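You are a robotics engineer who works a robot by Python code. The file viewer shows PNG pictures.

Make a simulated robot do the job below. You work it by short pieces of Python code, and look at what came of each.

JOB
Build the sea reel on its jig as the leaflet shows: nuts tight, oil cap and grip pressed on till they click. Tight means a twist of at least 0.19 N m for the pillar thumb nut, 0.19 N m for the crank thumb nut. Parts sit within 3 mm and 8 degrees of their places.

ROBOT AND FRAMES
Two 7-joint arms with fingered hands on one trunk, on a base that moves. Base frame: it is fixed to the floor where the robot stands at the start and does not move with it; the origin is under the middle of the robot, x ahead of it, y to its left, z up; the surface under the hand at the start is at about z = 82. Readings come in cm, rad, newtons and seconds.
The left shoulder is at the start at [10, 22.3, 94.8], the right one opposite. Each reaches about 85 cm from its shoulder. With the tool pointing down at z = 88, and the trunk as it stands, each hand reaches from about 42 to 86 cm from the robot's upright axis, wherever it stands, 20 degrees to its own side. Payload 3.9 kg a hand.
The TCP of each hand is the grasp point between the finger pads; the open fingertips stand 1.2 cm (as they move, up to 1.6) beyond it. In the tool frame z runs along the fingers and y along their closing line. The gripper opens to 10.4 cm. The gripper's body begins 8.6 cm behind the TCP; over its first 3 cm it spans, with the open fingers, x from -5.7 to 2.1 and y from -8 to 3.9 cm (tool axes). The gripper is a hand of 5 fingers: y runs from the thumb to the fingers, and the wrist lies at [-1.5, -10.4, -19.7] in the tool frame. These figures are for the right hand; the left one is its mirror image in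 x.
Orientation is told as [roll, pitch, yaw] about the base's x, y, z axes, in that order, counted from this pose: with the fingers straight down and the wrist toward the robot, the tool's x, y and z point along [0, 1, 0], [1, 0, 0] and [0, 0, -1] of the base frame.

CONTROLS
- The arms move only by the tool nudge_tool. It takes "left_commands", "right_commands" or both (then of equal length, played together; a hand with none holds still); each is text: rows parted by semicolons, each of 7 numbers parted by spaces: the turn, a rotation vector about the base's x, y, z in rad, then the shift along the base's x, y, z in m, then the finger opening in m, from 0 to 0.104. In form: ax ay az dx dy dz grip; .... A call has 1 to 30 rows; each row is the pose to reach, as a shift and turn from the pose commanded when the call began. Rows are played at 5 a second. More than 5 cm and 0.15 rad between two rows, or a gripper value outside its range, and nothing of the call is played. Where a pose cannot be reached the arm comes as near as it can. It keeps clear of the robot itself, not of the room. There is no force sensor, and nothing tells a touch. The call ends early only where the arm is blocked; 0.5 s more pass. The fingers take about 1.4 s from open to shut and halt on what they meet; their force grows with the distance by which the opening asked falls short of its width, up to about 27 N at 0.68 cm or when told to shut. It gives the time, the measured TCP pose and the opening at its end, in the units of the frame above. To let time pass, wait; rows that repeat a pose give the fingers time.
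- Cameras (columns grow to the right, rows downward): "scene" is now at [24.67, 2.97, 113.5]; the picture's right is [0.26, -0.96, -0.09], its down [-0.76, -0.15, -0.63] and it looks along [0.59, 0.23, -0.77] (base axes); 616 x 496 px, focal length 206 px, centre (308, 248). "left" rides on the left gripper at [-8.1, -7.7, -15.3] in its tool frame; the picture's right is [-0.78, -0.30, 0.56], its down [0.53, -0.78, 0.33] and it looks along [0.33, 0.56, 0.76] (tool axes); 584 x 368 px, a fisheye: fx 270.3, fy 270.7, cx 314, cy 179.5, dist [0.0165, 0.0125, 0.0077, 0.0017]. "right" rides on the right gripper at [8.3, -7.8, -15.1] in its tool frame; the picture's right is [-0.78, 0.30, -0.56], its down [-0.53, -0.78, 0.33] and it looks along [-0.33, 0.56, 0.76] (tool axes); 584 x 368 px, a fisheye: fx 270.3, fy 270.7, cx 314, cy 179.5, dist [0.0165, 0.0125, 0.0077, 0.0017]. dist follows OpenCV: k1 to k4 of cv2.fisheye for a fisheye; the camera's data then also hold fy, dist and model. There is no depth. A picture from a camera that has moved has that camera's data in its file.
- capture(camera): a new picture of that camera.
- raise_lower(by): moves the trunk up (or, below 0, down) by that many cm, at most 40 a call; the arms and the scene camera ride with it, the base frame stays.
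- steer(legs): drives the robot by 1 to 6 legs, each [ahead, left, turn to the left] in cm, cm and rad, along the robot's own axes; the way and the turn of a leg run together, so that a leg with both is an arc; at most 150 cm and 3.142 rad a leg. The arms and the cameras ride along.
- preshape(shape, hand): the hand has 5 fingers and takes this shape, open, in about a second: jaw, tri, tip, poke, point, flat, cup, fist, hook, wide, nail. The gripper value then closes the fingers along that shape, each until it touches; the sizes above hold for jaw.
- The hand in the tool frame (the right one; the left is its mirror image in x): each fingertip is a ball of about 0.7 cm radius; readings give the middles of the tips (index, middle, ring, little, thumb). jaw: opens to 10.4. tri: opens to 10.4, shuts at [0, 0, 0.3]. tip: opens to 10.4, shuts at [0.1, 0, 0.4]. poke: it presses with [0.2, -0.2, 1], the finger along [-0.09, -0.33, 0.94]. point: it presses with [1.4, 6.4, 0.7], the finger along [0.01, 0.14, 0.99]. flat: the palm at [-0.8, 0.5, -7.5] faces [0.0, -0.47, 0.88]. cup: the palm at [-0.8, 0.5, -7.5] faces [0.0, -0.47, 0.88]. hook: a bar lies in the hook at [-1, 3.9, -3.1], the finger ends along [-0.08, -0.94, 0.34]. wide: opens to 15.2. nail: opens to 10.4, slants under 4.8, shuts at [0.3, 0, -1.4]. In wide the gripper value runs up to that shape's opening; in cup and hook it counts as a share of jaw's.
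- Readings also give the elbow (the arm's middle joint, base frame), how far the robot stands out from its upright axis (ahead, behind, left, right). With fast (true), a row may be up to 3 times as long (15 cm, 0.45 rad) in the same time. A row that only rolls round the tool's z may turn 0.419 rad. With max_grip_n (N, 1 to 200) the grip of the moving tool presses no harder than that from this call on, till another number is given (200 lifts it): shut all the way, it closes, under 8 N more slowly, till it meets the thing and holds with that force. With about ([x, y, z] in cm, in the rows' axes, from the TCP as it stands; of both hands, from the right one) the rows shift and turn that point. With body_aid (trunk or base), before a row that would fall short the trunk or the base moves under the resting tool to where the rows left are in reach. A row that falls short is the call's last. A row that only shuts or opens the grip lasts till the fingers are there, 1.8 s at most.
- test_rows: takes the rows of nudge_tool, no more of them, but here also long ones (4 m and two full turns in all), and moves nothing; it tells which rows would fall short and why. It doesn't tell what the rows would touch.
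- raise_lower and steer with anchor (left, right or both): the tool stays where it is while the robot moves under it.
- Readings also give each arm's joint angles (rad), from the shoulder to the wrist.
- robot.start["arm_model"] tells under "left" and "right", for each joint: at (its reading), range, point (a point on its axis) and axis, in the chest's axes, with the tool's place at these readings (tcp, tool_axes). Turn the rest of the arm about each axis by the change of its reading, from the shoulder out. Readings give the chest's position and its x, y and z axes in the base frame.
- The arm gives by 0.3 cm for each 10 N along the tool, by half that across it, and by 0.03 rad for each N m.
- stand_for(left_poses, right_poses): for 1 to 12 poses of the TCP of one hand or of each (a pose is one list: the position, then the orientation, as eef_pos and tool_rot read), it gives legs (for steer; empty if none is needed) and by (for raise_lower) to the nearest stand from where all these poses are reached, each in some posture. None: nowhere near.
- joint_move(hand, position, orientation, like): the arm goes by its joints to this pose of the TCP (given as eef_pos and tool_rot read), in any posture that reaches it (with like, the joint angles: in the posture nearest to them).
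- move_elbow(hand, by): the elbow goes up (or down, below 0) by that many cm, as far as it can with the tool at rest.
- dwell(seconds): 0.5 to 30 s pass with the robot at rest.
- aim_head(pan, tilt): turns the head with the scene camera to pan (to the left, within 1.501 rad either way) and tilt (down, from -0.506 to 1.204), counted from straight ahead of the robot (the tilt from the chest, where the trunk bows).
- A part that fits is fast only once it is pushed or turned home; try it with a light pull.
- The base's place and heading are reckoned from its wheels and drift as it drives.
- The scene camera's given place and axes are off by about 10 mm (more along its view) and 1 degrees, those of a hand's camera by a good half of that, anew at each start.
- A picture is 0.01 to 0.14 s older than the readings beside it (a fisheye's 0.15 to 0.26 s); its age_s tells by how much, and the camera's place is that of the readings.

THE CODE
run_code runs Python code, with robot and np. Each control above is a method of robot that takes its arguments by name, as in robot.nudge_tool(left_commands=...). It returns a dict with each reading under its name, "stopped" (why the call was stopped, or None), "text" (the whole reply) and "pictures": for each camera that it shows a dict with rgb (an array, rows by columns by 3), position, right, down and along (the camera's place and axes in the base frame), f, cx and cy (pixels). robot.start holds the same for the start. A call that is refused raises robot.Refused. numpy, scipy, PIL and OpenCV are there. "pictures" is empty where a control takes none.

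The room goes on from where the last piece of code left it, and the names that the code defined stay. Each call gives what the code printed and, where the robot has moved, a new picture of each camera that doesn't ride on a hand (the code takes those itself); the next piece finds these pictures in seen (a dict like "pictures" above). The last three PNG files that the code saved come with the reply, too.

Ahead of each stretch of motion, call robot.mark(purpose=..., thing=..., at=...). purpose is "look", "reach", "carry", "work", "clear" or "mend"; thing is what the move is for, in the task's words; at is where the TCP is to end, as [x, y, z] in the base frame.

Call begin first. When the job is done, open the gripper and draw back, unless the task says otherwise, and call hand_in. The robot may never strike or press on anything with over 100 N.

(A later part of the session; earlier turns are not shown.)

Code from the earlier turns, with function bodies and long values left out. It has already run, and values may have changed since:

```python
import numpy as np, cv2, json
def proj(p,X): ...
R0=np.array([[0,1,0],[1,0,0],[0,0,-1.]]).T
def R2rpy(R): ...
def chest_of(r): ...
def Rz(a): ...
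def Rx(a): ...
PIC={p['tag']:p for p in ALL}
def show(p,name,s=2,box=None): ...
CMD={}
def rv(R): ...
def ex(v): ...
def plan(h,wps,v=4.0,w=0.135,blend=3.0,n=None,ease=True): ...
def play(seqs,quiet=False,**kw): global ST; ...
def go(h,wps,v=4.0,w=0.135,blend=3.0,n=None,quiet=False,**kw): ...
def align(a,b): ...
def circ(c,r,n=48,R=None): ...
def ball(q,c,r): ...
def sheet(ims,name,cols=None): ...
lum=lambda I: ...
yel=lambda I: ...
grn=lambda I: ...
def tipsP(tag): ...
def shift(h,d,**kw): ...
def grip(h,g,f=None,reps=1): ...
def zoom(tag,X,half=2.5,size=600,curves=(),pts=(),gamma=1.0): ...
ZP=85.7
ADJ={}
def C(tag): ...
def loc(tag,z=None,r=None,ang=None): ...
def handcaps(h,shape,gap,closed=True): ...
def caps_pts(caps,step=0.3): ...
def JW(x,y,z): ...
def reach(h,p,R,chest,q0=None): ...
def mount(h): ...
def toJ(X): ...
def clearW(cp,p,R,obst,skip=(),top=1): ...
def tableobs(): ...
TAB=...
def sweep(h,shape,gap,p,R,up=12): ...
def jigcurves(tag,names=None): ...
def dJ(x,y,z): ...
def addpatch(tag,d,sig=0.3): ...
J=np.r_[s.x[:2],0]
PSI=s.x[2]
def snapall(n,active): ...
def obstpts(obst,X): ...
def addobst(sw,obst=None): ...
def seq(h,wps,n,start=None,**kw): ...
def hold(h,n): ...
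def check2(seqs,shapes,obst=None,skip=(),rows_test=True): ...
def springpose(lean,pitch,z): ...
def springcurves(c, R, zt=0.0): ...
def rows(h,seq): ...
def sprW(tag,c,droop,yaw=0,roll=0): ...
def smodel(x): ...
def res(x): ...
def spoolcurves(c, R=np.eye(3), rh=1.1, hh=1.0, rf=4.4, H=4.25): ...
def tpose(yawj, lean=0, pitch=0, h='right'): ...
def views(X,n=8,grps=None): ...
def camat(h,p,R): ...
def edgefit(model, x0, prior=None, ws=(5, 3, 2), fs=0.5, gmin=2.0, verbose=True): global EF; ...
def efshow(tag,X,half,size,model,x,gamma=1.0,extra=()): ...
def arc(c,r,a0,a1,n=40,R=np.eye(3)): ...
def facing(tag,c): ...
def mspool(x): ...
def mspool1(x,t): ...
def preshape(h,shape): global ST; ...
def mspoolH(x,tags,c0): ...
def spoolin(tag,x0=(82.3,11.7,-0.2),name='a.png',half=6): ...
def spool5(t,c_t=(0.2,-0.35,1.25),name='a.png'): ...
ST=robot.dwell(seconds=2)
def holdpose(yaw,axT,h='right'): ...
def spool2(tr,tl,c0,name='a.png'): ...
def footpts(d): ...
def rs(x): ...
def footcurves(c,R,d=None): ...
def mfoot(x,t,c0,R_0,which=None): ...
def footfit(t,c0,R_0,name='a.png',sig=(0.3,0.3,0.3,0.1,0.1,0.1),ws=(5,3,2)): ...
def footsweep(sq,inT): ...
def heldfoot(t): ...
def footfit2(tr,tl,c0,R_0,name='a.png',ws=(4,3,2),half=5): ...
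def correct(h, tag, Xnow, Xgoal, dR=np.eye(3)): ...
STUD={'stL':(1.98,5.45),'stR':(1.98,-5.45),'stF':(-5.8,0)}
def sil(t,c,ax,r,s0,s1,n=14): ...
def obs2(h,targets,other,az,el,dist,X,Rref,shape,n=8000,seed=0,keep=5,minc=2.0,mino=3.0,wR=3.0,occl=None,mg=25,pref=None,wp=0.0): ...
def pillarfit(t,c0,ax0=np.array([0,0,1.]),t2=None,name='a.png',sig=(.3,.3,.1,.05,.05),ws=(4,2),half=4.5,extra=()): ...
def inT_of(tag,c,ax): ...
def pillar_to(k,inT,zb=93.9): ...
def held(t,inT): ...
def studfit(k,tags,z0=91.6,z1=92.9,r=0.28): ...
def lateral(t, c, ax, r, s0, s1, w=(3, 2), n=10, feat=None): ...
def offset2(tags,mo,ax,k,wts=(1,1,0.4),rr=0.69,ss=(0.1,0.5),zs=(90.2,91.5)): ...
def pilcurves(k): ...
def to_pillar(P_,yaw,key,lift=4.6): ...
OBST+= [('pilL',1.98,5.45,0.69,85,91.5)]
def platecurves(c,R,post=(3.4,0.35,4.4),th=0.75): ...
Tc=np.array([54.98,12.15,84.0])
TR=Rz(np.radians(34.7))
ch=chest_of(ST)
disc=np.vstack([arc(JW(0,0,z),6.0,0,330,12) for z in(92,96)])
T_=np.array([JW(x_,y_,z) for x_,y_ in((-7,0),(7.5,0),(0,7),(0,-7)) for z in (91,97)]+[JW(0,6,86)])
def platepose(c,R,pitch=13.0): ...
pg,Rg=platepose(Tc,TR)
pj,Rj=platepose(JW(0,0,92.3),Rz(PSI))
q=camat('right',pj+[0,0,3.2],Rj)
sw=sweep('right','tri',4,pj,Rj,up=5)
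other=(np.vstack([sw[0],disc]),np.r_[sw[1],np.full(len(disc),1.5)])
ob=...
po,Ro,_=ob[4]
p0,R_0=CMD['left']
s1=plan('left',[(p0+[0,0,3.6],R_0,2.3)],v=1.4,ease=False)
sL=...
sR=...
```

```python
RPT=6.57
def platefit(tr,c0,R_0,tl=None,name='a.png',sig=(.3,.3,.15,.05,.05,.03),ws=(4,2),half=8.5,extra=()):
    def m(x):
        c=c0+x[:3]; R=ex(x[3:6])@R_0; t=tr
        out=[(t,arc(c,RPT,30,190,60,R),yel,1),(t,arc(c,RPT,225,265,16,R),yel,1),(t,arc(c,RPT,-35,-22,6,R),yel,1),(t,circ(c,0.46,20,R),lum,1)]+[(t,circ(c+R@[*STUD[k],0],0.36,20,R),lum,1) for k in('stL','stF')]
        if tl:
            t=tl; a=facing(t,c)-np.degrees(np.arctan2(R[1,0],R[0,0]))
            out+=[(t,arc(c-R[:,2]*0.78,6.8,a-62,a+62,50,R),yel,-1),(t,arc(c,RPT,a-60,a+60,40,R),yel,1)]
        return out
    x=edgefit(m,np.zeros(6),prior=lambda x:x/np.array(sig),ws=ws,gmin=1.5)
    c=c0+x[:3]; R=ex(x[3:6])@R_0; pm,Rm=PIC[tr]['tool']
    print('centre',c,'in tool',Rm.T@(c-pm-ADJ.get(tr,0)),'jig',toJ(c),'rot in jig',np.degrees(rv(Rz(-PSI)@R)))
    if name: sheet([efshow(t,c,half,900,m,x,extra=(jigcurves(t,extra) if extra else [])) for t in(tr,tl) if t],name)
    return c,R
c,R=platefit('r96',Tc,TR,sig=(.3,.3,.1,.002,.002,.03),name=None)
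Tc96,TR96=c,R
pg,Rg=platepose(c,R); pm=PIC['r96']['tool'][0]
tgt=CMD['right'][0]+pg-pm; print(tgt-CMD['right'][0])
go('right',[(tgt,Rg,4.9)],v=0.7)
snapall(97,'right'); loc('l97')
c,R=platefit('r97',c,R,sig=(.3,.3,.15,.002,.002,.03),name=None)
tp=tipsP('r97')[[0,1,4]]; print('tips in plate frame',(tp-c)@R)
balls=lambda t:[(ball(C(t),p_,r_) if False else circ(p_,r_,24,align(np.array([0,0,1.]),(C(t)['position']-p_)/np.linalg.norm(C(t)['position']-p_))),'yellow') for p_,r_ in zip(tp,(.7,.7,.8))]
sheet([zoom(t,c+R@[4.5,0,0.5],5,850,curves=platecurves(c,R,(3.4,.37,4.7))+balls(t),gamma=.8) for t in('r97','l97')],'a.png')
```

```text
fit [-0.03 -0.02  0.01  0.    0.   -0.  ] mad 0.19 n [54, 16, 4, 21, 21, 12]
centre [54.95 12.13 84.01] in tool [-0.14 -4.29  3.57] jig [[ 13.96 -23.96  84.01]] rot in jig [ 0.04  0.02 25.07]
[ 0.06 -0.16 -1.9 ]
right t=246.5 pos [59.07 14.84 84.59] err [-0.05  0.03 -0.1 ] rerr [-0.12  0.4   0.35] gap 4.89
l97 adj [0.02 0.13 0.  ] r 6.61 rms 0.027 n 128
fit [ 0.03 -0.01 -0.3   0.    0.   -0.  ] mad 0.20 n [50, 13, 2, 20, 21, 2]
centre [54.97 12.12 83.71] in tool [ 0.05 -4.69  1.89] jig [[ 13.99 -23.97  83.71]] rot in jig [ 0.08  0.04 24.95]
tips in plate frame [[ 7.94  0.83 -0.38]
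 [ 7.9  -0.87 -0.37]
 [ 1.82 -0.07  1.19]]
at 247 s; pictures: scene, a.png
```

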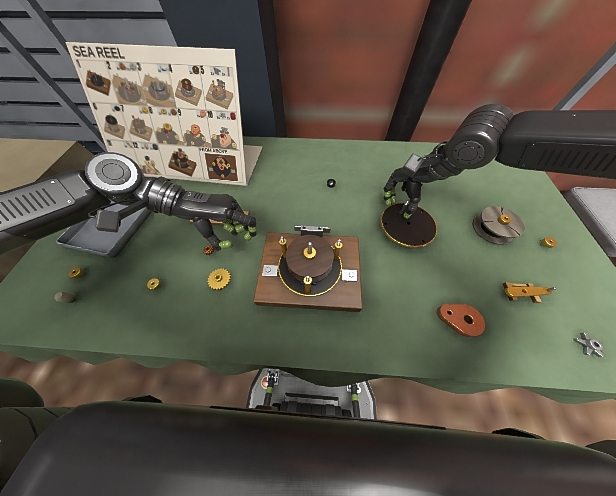

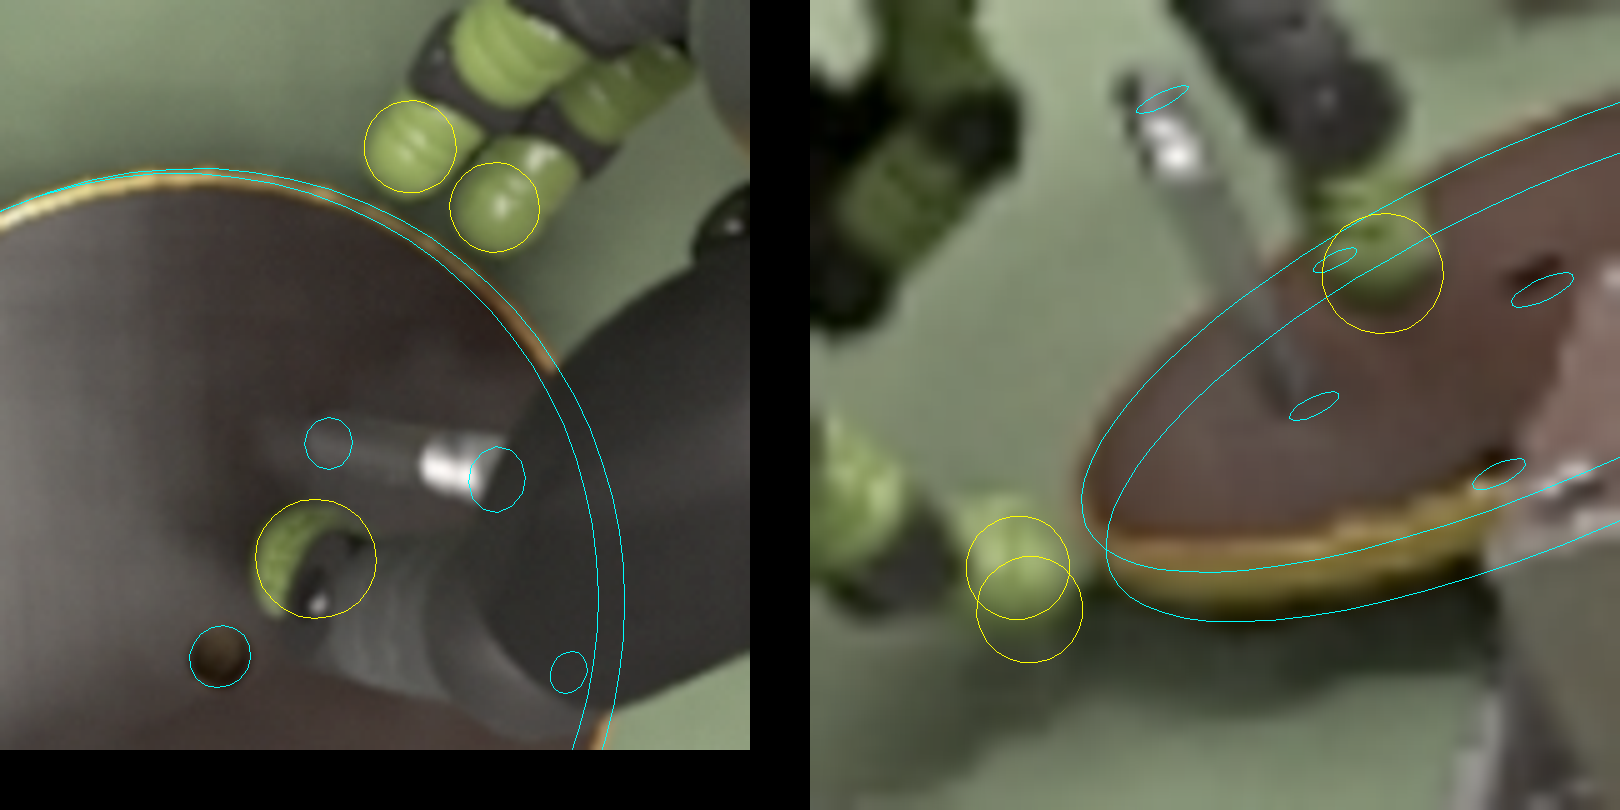

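```python
shift('right',R@np.array([0,0.05,-0.15]))
grip('right',0,10,reps=3)
snapall(98,'right'); loc('l98')
c,R=platefit('r98',c,R,sig=(.3,.3,.2,.03,.03,.03),name=None)
def showgrip(n,c,R,half=5):
    global tp
    tp=tipsP('r%d'%n)[[0,1,4]]+ADJ.get('r%d'%n,0); print('tips in plate frame',(tp-c)@R)
    sheet([zoom(t,c+R@[4.5,0,0.5],half,850,curves=platecurves(c,R,(3.4,.37,4.7))+balls(t),gamma=.8) for t in('r%d'%n,'l%d'%n)],'a.png')
showgrip(98,c,R)
```

```text
right t=247.4 pos [59.05 14.96 84.39] err [-0.04  0.11 -0.15] rerr [-0.06  0.3   0.35] gap 4.89
right t=248.9 pos [58.96 14.86 84.52] err [-0.13  0.01 -0.02] rerr [-0.06  0.3   0.35] gap 3.11
tips [0.95, 2.36, 0.41] [-0.03, -2.33, 0.34]
l98 adj [0.02 0.08 0.  ] r 6.60 rms 0.037 n 128
fit [-0.16 -0.04  0.32  0.    0.    0.  ] mad 0.22 n [50, 12, 1, 21, 21, 0]
centre [54.81 12.09 84.03] in tool [ 0.02 -4.81  1.65] jig [[ 13.82 -23.98  84.03]] rot in jig [ 0.31  0.07 24.99]
tips in plate frame [[ 7.26  0.98 -0.44]
 [ 7.08 -0.88 -0.43]
 [ 2.72 -0.03  0.71]]
at 249 s; pictures: scene, a.png
```

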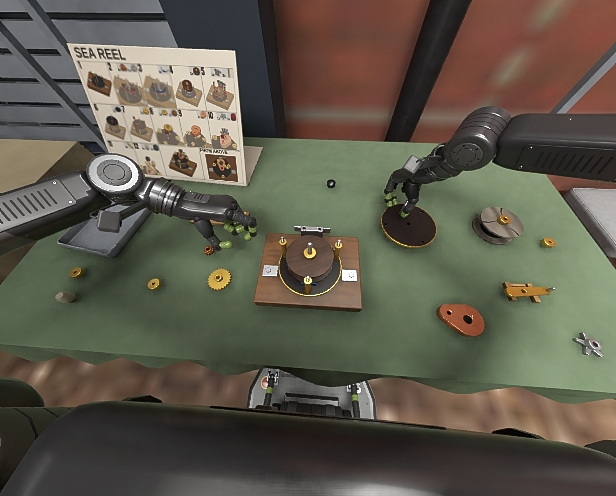

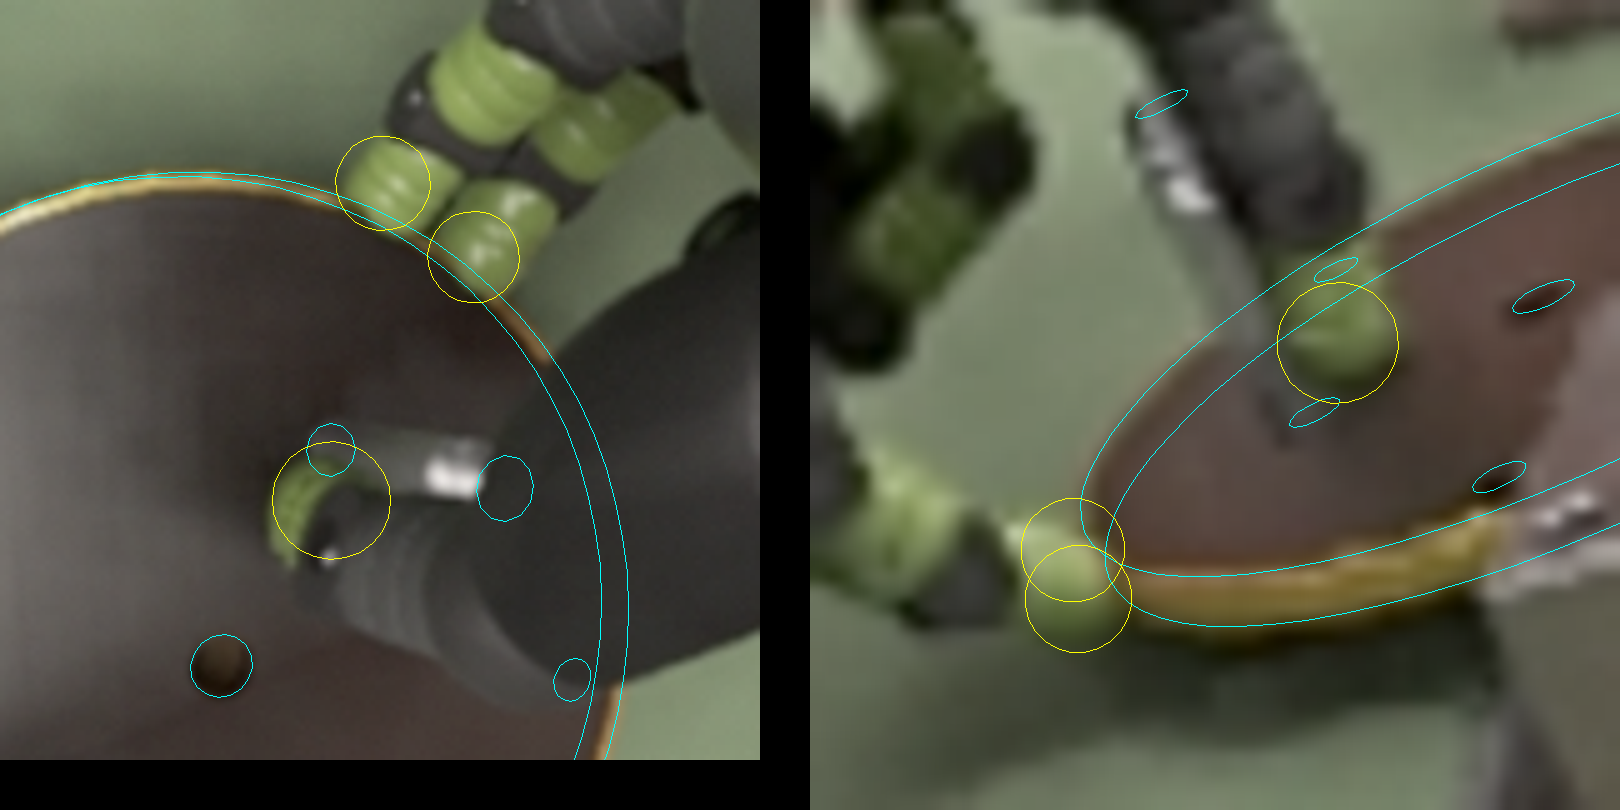

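```python
def poseinT(tag,c,R):
    pm,Rm=PIC[tag]['tool']; return Rm.T@(c-pm-ADJ.get(tag,0)),Rm.T@R
PinT=poseinT('r98',c,R)
robot.mark(purpose='carry',thing='top plate',at=list(map(float,pj)))
shift('right',[0,0,1.2],v=0.35)
snapall(99,'right'); loc('l99')
c,R=platefit('r99',*held('r99',PinT),sig=(.3,.3,.3,.1,.1,.05),name=None,ws=(8,4,2))
showgrip(99,c,R,9)
```

```text
right t=250.3 pos [58.95 14.88 85.6 ] err [-0.14  0.03 -0.14] rerr [-0.12  0.19  0.38] gap 3.12
l99 adj [0.03 0.09 0.  ] r 6.60 rms 0.035 n 127
fit [-0.03  0.    0.01  0.   -0.   -0.  ] mad 0.21 n [48, 12, 1, 21, 21, 0]
centre [54.76 12.07 85.09] in tool [ 0.03 -4.83  1.64] jig [[ 13.77 -23.99  85.09]] rot in jig [ 0.38 -0.2  25.01]
tips in plate frame [[ 7.28  0.97 -0.48]
 [ 7.1  -0.89 -0.46]
 [ 2.74 -0.04  0.69]]
at 250 s; pictures: scene, a.png
```

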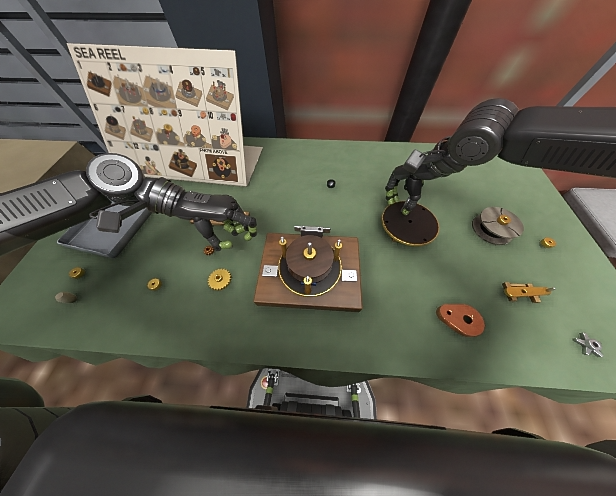

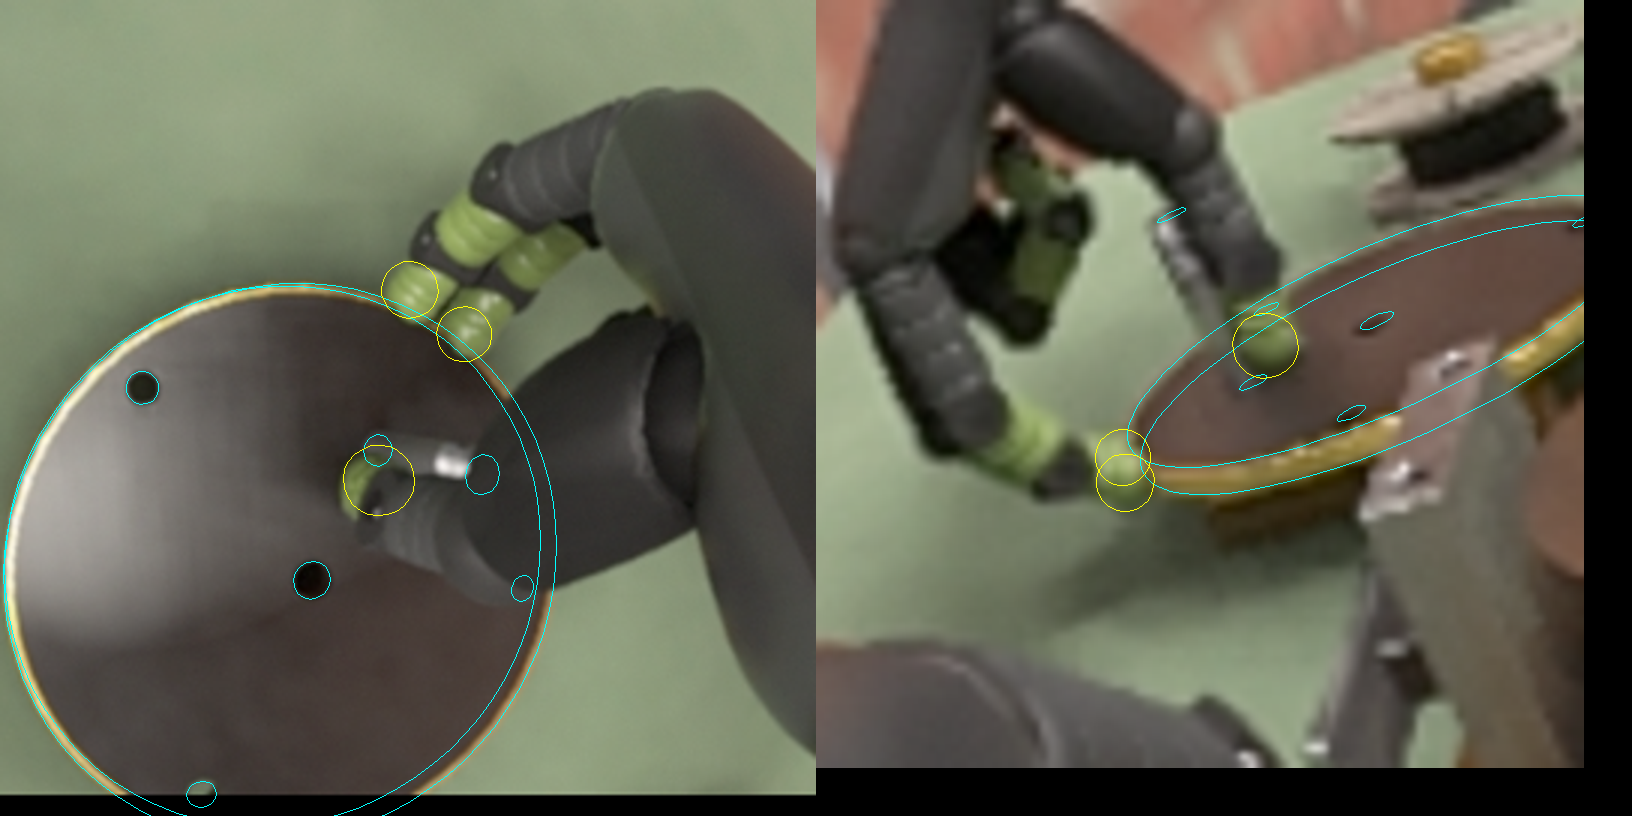

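```python
PinT=poseinT('r99',c,R); TAB.pop('plate'); TAB.pop('post'); TAB['prest']=((55,12.1),5.5,83.3)
Rj=Rz(PSI)@PinT[1].T; pj=JW(0,0,96.1)-Rj@PinT[0]; p0,R_0=CMD['right']
d=(pj-p0); d[2]=0
sR=plan('right',[(p0+0.06*d+[0,0,5],None),(np.r_[(p0+0.4*d)[:2],pj[2]+0.8],ex(0.5*rv(Rj@R_0.T))@R_0),(pj-0.1*d+[0,0,0.8],Rj),(pj,Rj)],v=2.4,w=0.06,blend=3)
P=np.vstack([arc([0,0,-0.4],r_,0,350,36) for r_ in (6.4,4,2,0.1)]); cp=(PinT[0]+P@PinT[1].T,np.full(len(P),0.4),['part']*len(P))
print([clearW(cp,p,R_,OBST+tableobs())[0][:2] for p,R_,g in sR])
check2({'right':sR},{'left':('nail',3.2),'right':('tri',3.5)})
play({'right':sR})
print(ST['right_fingertips'])
snapall(100,'right'); loc('l100')
show(PIC['r100'],'b.png',2)
c,R=platefit('r100',*held('r100',PinT),tl='l100',sig=(.3,.3,.3,.05,.05,.05),ws=(6,4,2),extra=('sp','stL','stR','stF'))
```

```text
[(2.5, 'prest'), (4.6, 'prest'), (6.48, 'prest'), (7.69, 'board'), (8.24, 'board'), (6.7, 'stR'), (5.1, 'stR'), (3.8, 'stR'), (3.09, 'stR'), (3.09, 'stR'), (1.76, 'spindle'), (1.69, 'spindle'), (1.42, 'spindle'), (1.11, 'spindle'), (0.8, 'spindle')]
15 rows {'left': (99,), 'right': (1.9, 'prest', 'itip', 0), 'both': (10.1, 14)}
every row is in reach
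right t=254.4 pos [42.37 34.36 96.59] err [0.09 0.03 0.02] rerr [ 0.14  0.26 -0.16] gap 3.13
[[0.89, 2.15, 0.43], [-0.91, 2.17, 0.45], [-2.57, -0.4, -6.48], [-3.67, -0.64, -7.03], [0.07, -2.41, 0.29]]
l100 adj [0.01 0.09 0.  ] r 6.59 rms 0.026 n 127
fit [-0.01  0.1  -0.01 -0.01  0.01 -0.02] mad 0.30 n [45, 12, 1, 16, 18, 1, 48, 2]
centre [37.31 33.73 96.09] in tool [ 0.13 -4.83  1.65] jig [[ 0.08  0.22 96.09]] rot in jig [-0.06  0.76 -1.17]
at 254 s; pictures: scene, b.png, a.png
```

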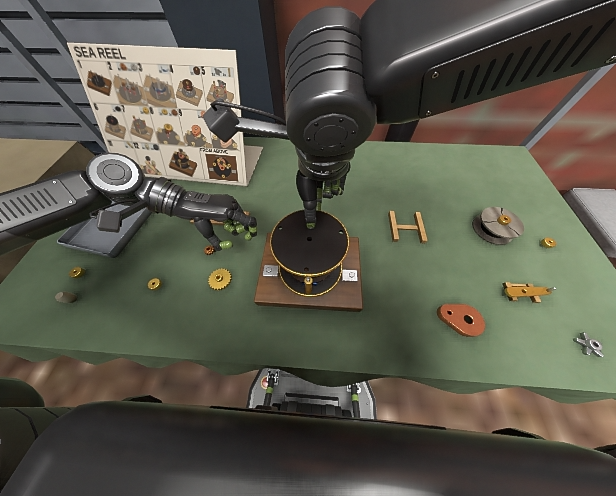

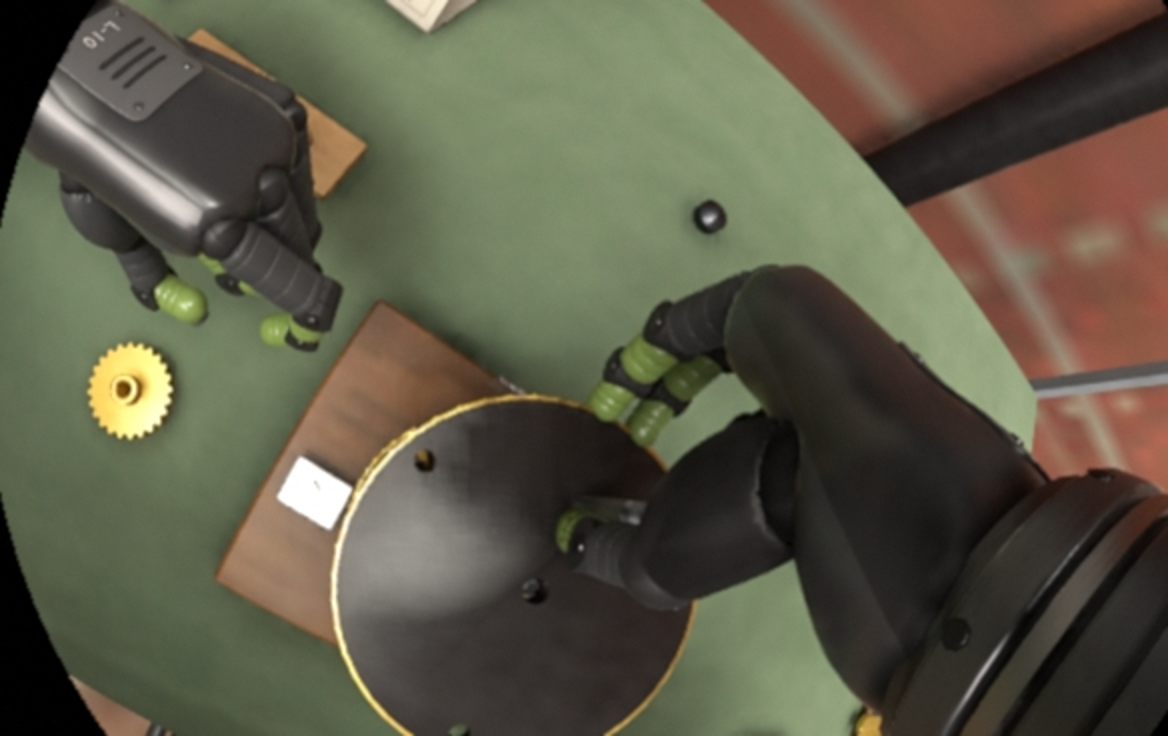

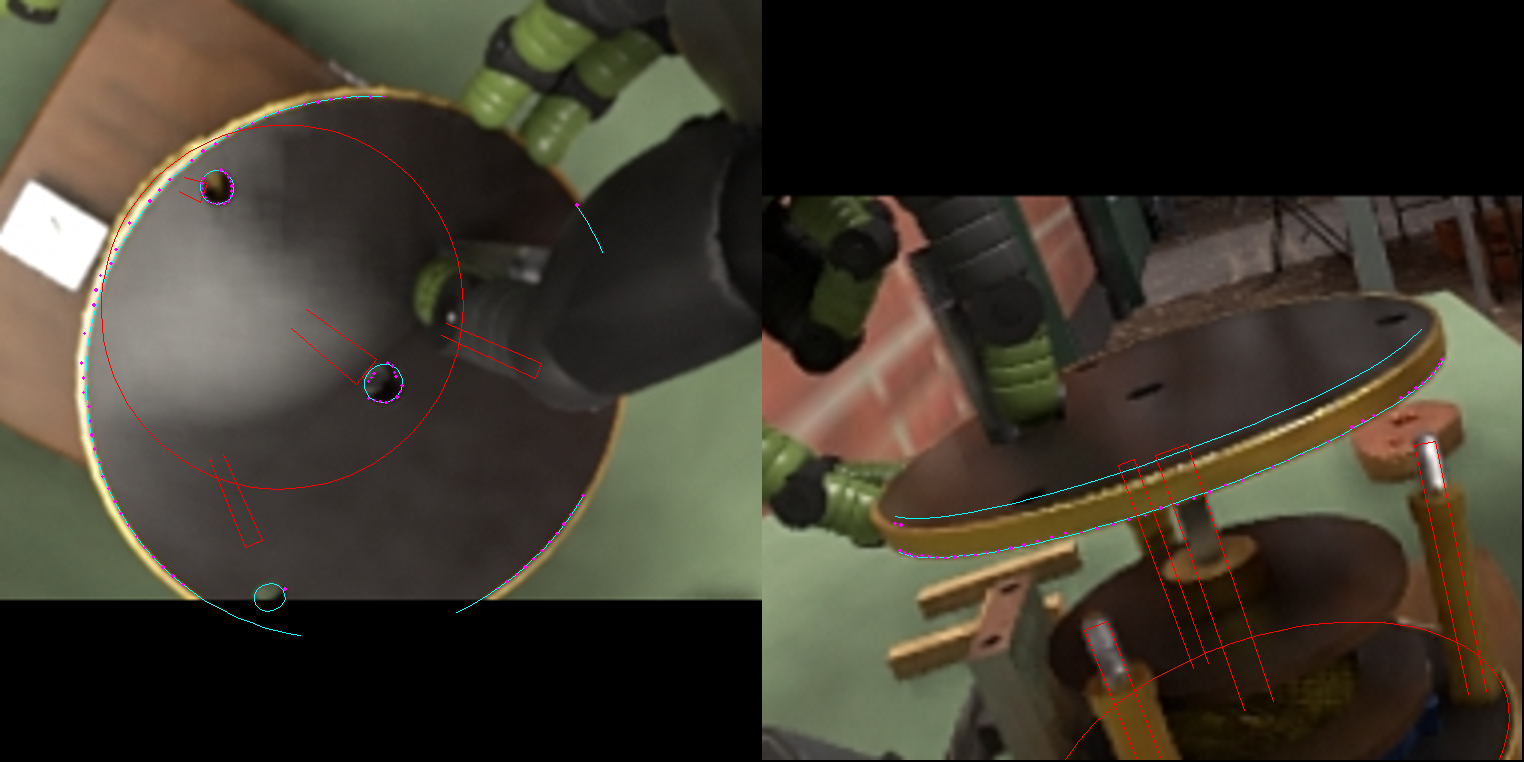

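```python
def lineJ(a,b,n=20): return np.linspace(JW(*a),JW(*b),n)
def mboard(x,t,d=np.zeros(3),which='LRF'):
    xr,yl,xf=x; z=84.7; out=[]
    if 'L' in which: out.append((t,lineJ((-7.5,yl,z),(7.5,yl,z),30)-d,grn,0))
    if 'R' in which: out.append((t,lineJ((xr,5.5,z),(xr,10.2,z),16)-d,grn,0))
    if 'F' in which: out.append((t,lineJ((xf,6,z),(xf,10.2,z),16)-d,grn,0))
    return out
for t in ('r72','r73','r74','r75','r66','r67','r65'):
    x=edgefit(lambda x:mboard(x,t),[8.4,10.9,-8.4],prior=lambda x:(x-[8.4,10.9,-8.4])/0.5,ws=(4,2),verbose=False); print(t,toJ(C(t)['position']),x,[len(e) for _,e in EF])
t='r100'; ADJ.pop(t,None)
x=edgefit(lambda x:mboard(x,t),[8.4,10.9,-8.4],prior=lambda x:(x-[8.4,10.9,-8.4])/0.5,ws=(4,2),verbose=False); print(t,toJ(C(t)['position']),x,[len(e) for _,e in EF])
efshow(t,JW(0,7,85),12,900,lambda x:mboard(x,t),x).save('a.png')
c0,R_0=held('r100',PinT)
def m(x):
    c=c0+x[:3]; R=ex(np.r_[x[3:5],0])@R_0; t='l100'; a=facing(t,c)-np.degrees(PSI)
    return [(t,arc(c-R[:,2]*x[5],6.8,a-62,a+62,50,R),yel,-1),(t,arc(c,RPT,a-60,a+60,40,R),yel,0),(t,arc(c,6.8,a+75,a+175,40,R),None,0),(t,arc(c,6.8,a-110,a-75,14,R),None,0),(t,circ(c,0.46,16,R),lum,1)]
x=edgefit(m,[0,0,0,0,0,0.7],prior=lambda x:[x[0]/.3,x[1]/.3,x[2]/.3],ws=(5,3,2)); print(toJ(c0+x[:3]),np.degrees(Rz(-PSI)@np.r_[x[3:5],0]))
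sheet([efshow('l100',c0,8,1000,m,x,extra=jigcurves('l100',('sp','stL','stF'))),zoom('s100',JW(0,0,91),11,800,curves=platecurves(c0,R_0)+jigcurves('s100',('stF',)))],'b.png')
```

```text
r72 [[ -1.7    9.72 110.55]] [ 8.5  10.99 -8.48] [30, 16, 16]
r73 [[ -1.94   9.41 109.06]] [ 8.51 10.99 -8.48] [30, 16, 16]
r74 [[ -1.89   9.46 107.93]] [ 8.48 11.01 -8.49] [30, 16, 16]
r75 [[ -1.92   9.53 105.99]] [ 8.45 10.99 -8.46] [30, 16, 13]
r66 [[-11.36  -1.37 106.82]] [ 8.5  11.01 -8.68] [30, 13, 16]
r67 [[-11.36  -1.38 106.85]] [ 8.47 11.02 -8.71] [30, 14, 16]
r65 [[-11.31  -1.43 113.59]] [ 8.49 10.94 -8.56] [30, 5, 16]
r100 [[  1.59   7.78 113.56]] [ 8.55 10.92 -8.54] [30, 16, 16]
fit [ 0.02  0.01 -0.24 -0.01  0.01  0.56] mad 0.34 n [48, 40, 38, 14, 17]
[[ 0.09  0.13 95.86]] [-0.44  0.51  0.  ]
at 254 s; pictures: a.png, b.png
```

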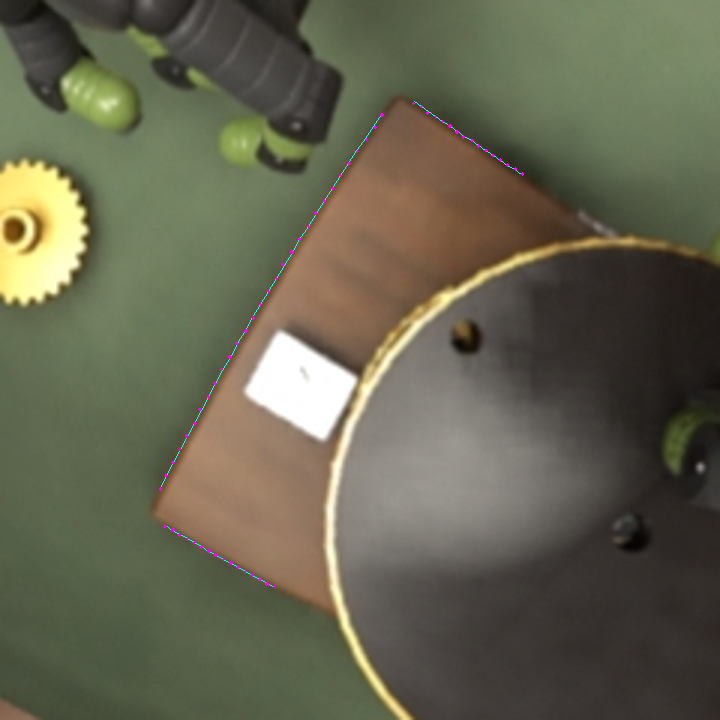

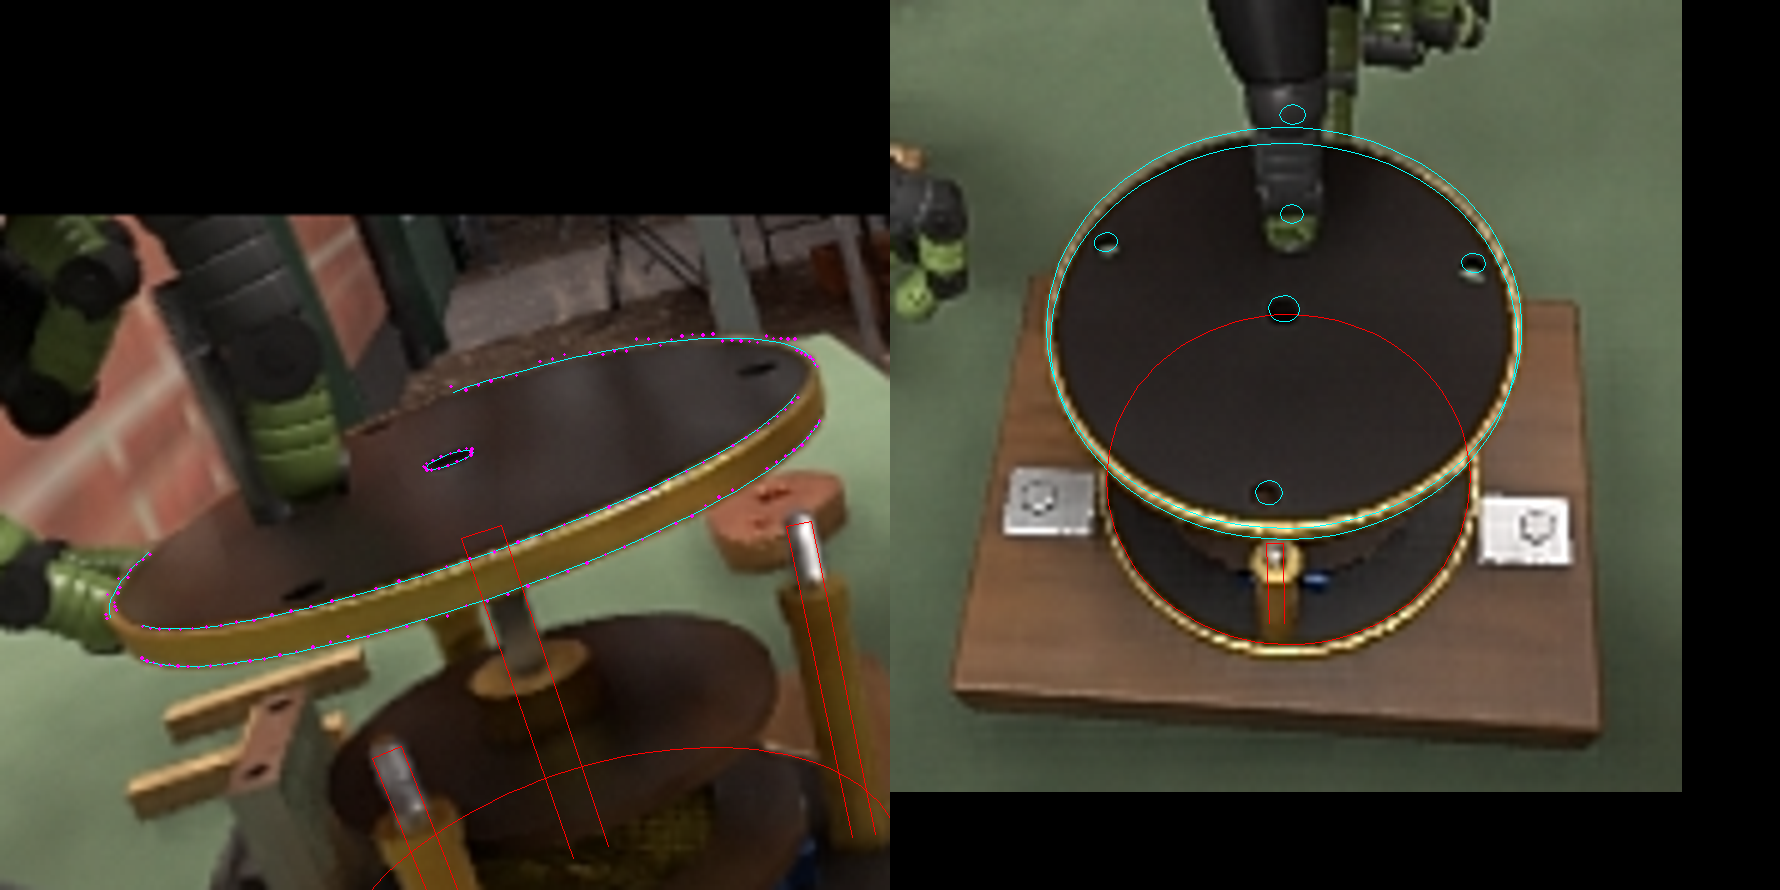

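```python
def regboard(t):
    ADJ.pop(t,None)
    x=edgefit(lambda x:mboard((8.49,10.99,-8.48),t,x),[0,0,0],prior=lambda x:x/0.3,ws=(4,2),verbose=False); ADJ[t]=x; print(t,'adj',x)
THK=0.58
def platefit(tr,c0,R_0,tl=None,name='a.png',sig=(.3,.3,.15,.05,.05,.03),ws=(4,2),half=8.5,extra=(),holes=('stL','stF')):
    def m(x):
        c=c0+x[:3]; R=ex(x[3:6])@R_0; t=tr
        out=[(t,arc(c,RPT,30,190,60,R),yel,1),(t,arc(c,RPT,225,265,16,R),yel,1),(t,circ(c,0.46,20,R),lum,1)]+[(t,circ(c+R@[*STUD[k],0],0.36,20,R),lum,1) for k in holes]
        if tl:
            t=tl; a=facing(t,c)-np.degrees(np.arctan2(R[1,0],R[0,0]))
            out+=[(t,arc(c-R[:,2]*THK,6.8,a-62,a+62,40,R),yel,-1),(t,arc(c,RPT,a-60,a+60,30,R),yel,0),(t,arc(c,6.8,a+75,a+175,30,R),None,0),(t,arc(c,6.8,a-110,a-75,14,R),None,0)]+[(t,circ(c+R@[*v_,0],r_,14,R),lum,1) for v_,r_ in(((0,0),.46),(STUD['stL'],.36),(STUD['stF'],.36))]
        return out
    x=edgefit(m,np.zeros(6),prior=lambda x:x/np.array(sig),ws=ws,gmin=1.5)
    c=c0+x[:3]; R=ex(x[3:6])@R_0; pm,Rm=PIC[tr]['tool']
    print('in tool',Rm.T@(c-pm-ADJ.get(tr,0)),'jig',toJ(c),'rot in jig',np.degrees(rv(Rz(-PSI)@R)))
    if name: sheet([efshow(t,c,half,900,m,x,extra=(jigcurves(t,extra) if extra else [])) for t in(tr,tl) if t],name)
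    return c,R
regboard('r100')
c,R=platefit('r100',*held('r100',PinT),sig=(.3,.3,.3,.05,.05,.05),ws=(5,3,2),name=None)
c,R=platefit('r100',c,R,tl='l100',sig=(.3,.3,.3,.05,.05,.05),ws=(4,2),extra=('sp','stL','stR','stF'))
sheet([zoom('r100',c,1.2,600,gamma=.6,curves=jigcurves('r100',('sp',))+[(circ(JW(0,0,94.75),0.3,20),'lime')]),zoom('r100',c+R@[1.98,5.45,0],1.2,600,gamma=.6,curves=[(circ(JW(1.98,5.45,93.2),0.2,20),'lime')])],'b.png')
```

```text
r100 adj [-0.02  0.09 -0.18]
fit [-0.02  0.1  -0.04 -0.01  0.01 -0.02] mad 0.26 n [47, 12, 15, 18, 1]
in tool [ 0.13 -4.83  1.68] jig [[ 0.06  0.32 95.87]] rot in jig [-0.36  0.59 -1.3 ]
fit [ 0.01 -0.    0.03  0.01  0.    0.  ] mad 0.34 n [44, 12, 16, 18, 1, 38, 30, 30, 13, 15, 12, 15]
in tool [ 0.13 -4.82  1.65] jig [[ 0.07  0.32 95.9 ]] rot in jig [-0.03  0.68 -1.09]
at 254 s; pictures: a.png, b.png
```

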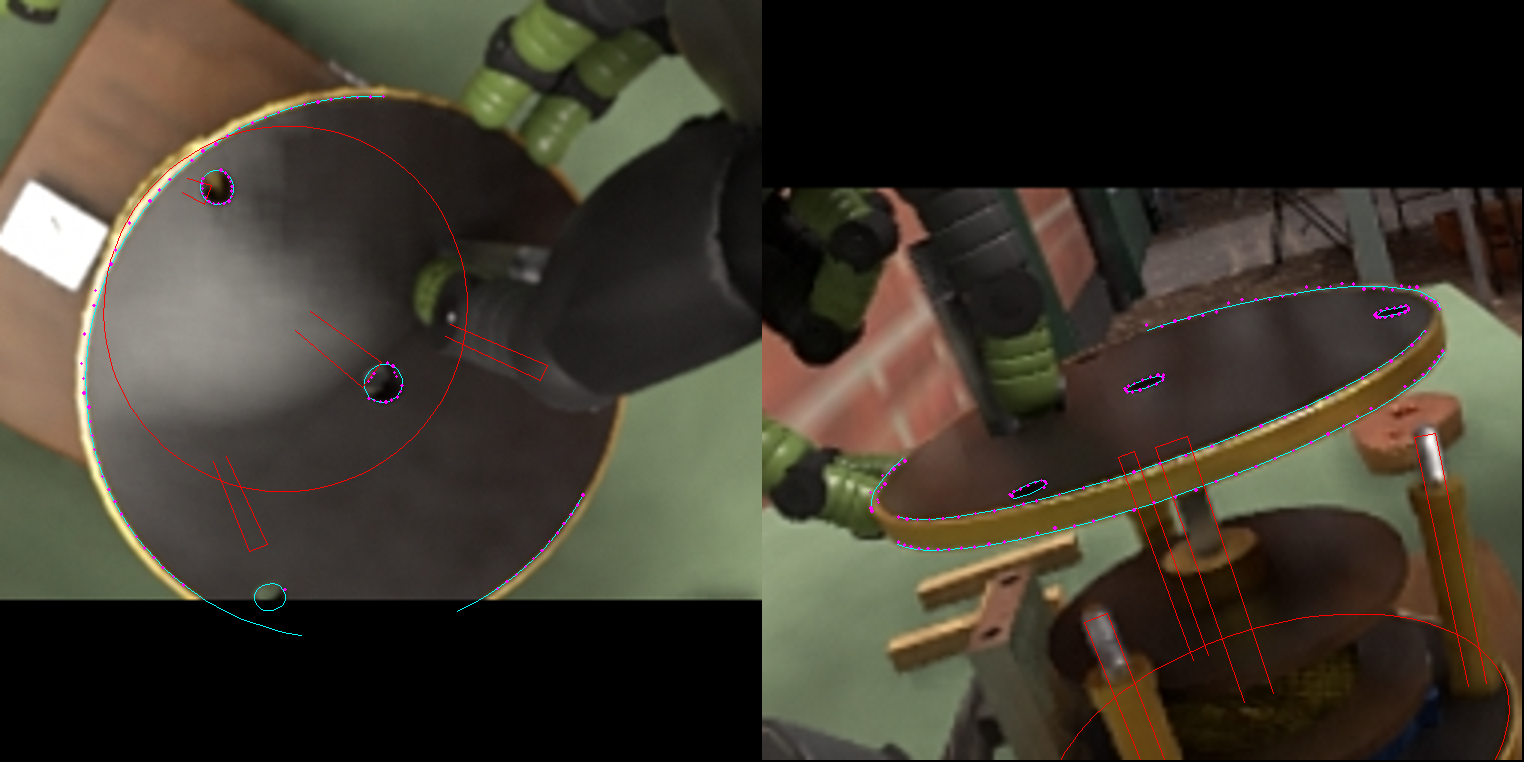

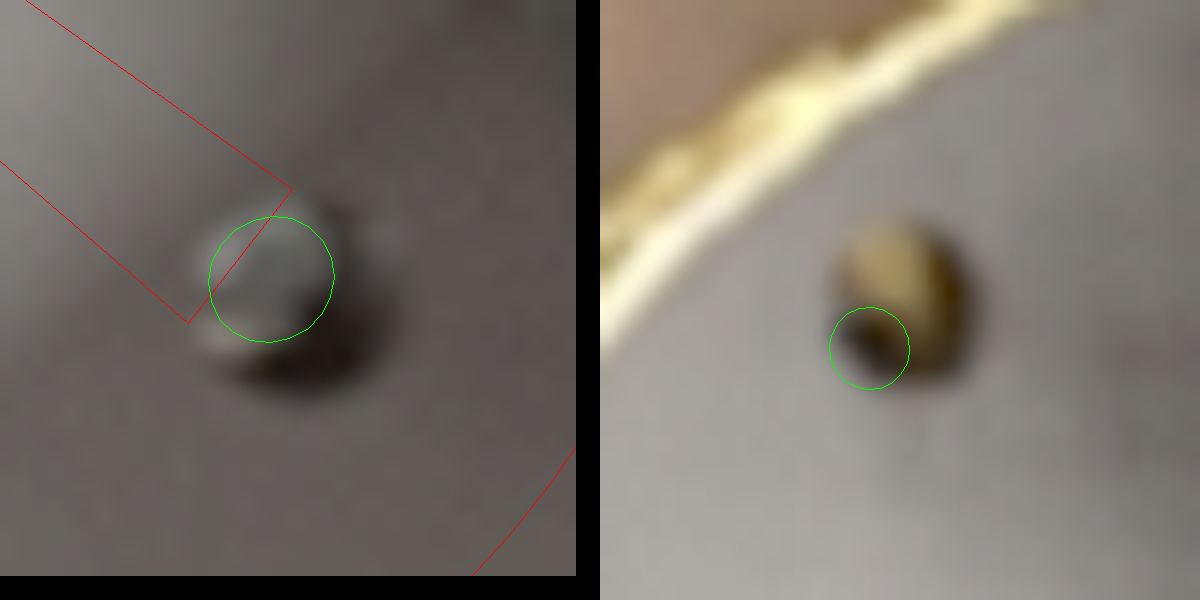

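```python
def sceneplate(t,c,R):
    ADJ.pop(t,None)
    m=lambda x:[(t,arc(J+[x[0],x[1],ZP],x[2],100+9,260+9,60),yel,1)]
    x=edgefit(m,[0,0,6.55],prior=lambda x:[x[0]/.5,x[1]/.5,(x[2]-6.55)/.1],ws=(2,1.5),verbose=False); ADJ[t]=-np.r_[x[:2],0]
    m=lambda x:[(t,arc(c+np.r_[x[:2],0],x[2],15,345,100,R),yel,1)]
    y=edgefit(m,[0,0,6.55],prior=lambda x:[x[0]/.5,x[1]/.5,(x[2]-6.55)/.1],ws=(2,1.5),verbose=False)
    print('scene: base',x,'plate',toJ(c+np.r_[y[:2],0]),y[2])
sceneplate('s100',c,R)
```

```text
scene: base [-0.06 -0.03  6.44] plate [[ 0.09  0.18 95.9 ]] 6.487031614154466
at 254 s; pictures: none, as the robot has not moved
```

```python
PinT=poseinT('r100',c,R)
dR=Rz(PSI)@ex(np.radians([0,-0.6,1.1]))@Rz(-PSI)
p1,R1=correct('right','r100',c,c+Rz(PSI)@np.array([-0.07,-0.2,-0.4]),dR)
go('right',[(p1,R1)],n=2)
snapall(101,'right'); loc('l101'); regboard('r101')
c,R=platefit('r101',*held('r101',PinT),tl='l101',sig=(.3,.3,.3,.05,.05,.05),ws=(4,2),name=None)
sceneplate('s101',c,R)
def holeview(t,c,R,name='b.png'):
    sheet([zoom(t,c,1.2,600,gamma=.6,curves=[(circ(c+R@[0,0,94.75-c[2]],0.3,20),'lime')]),zoom(t,c+R@[1.98,5.45,0],1.2,600,gamma=.6,curves=[(circ(c+R@[1.98,5.45,93.2-c[2]],0.2,20),'lime')]),zoom('s'+t[1:],c,8,600,gamma=.7)],name)
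holeview('r101',c,R)
```

```text
right t=255.0 pos [42.13 34.16 96.14] err [-0.1  -0.06 -0.09] rerr [-0.02  0.2   0.1 ] gap 3.13
l101 adj [0.03 0.11 0.  ] r 6.59 rms 0.030 n 129
r101 adj [0.13 0.15 0.12]
fit [ 0.   -0.02 -0.01  0.    0.    0.  ] mad 0.32 n [50, 12, 15, 19, 1, 35, 30, 30, 11, 15, 11, 15]
in tool [ 0.11 -4.82  1.66] jig [[ 0.04  0.02 95.7 ]] rot in jig [-0.    0.21  0.41]
scene: base [-0.06 -0.02  6.44] plate [[-0.09 -0.14 95.7 ]] 6.4517380780830536
at 255 s; pictures: scene, b.png
```

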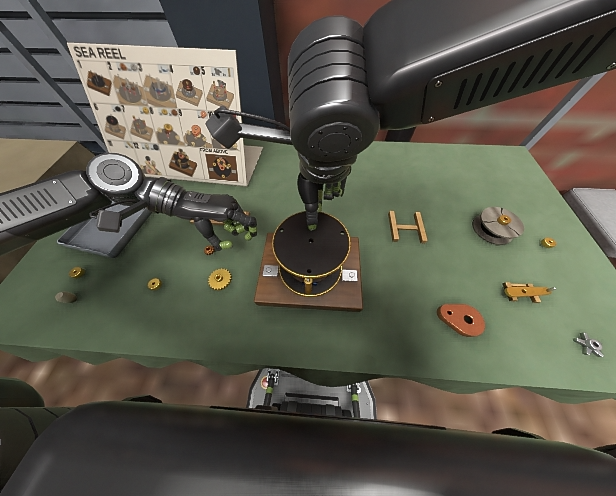

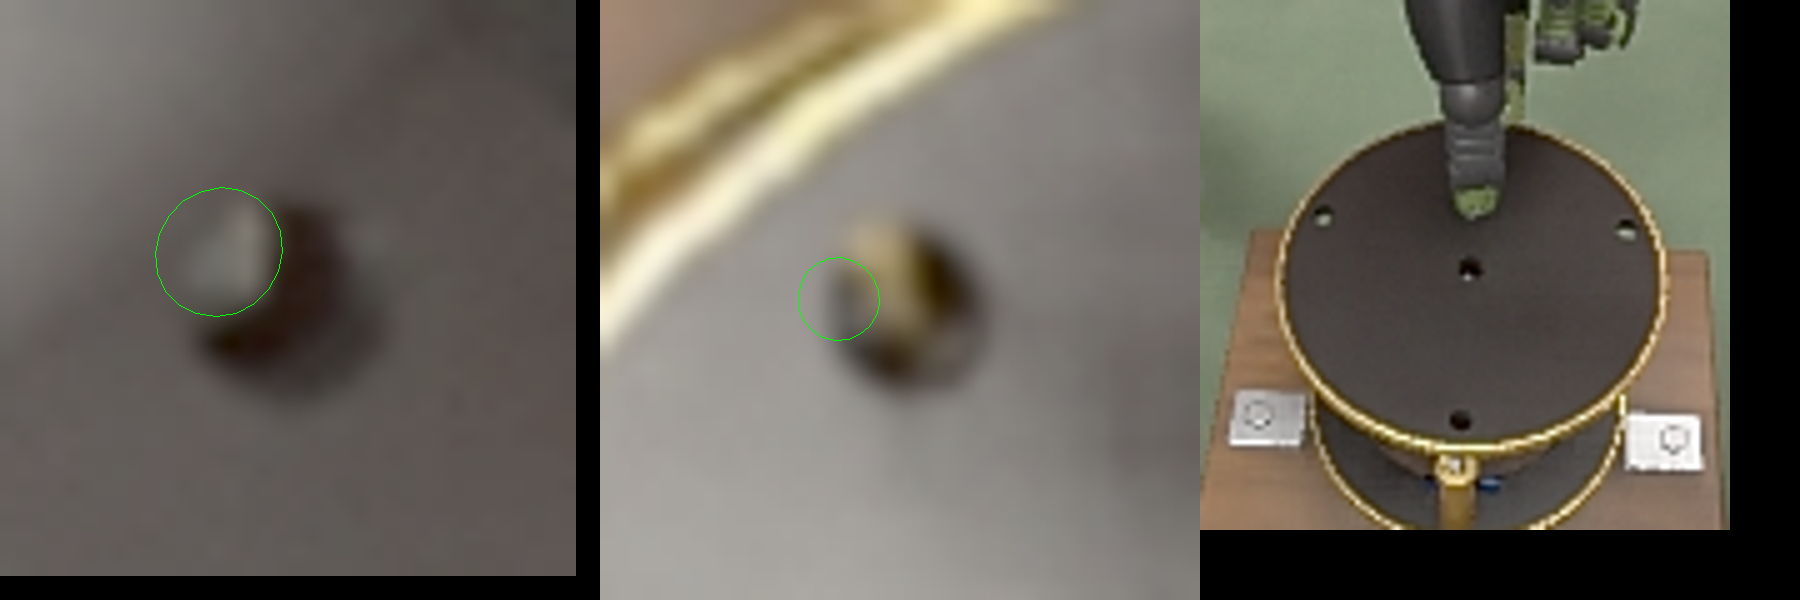

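```python
PinT=poseinT('r101',c,R)
p0,R_0=CMD['right']; dd=Rz(PSI)@np.array([0.0,0.06,0])
play({'right':[(p0+dd+[0,0,-z],R_0,0) for z in(.2,.45,.7,.95)]})
snapall(102,'right'); loc('l102'); regboard('r102')
c,R=platefit('r102',*held('r102',PinT),tl='l102',sig=(.3,.3,.3,.05,.05,.05),ws=(4,2),extra=('stL','stF'))
holeview('r102',c,R); print(ST['right_fingertips'])
```

```text
right t=256.1 pos [42.24 34.31 95.12] err [ 0.02  0.03 -0.16] rerr [-0.02  0.2   0.04] gap 3.12
l102 adj [0.01 0.08 0.  ] r 6.59 rms 0.024 n 124
r102 adj [ 0.04 -0.02  0.15]
fit [ 0.   -0.07 -0.02 -0.   -0.01  0.01] mad 0.25 n [50, 12, 14, 19, 0, 37, 30, 30, 12, 15, 11, 15]
in tool [ 0.04 -4.83  1.69] jig [[-0.04 -0.02 94.76]] rot in jig [-0.22  0.01  0.91]
[[0.89, 2.15, 0.43], [-0.91, 2.17, 0.45], [-2.57, -0.4, -6.48], [-3.67, -0.64, -7.03], [0.0, -2.49, 0.31]]
at 256 s; pictures: scene, a.png, b.png
```

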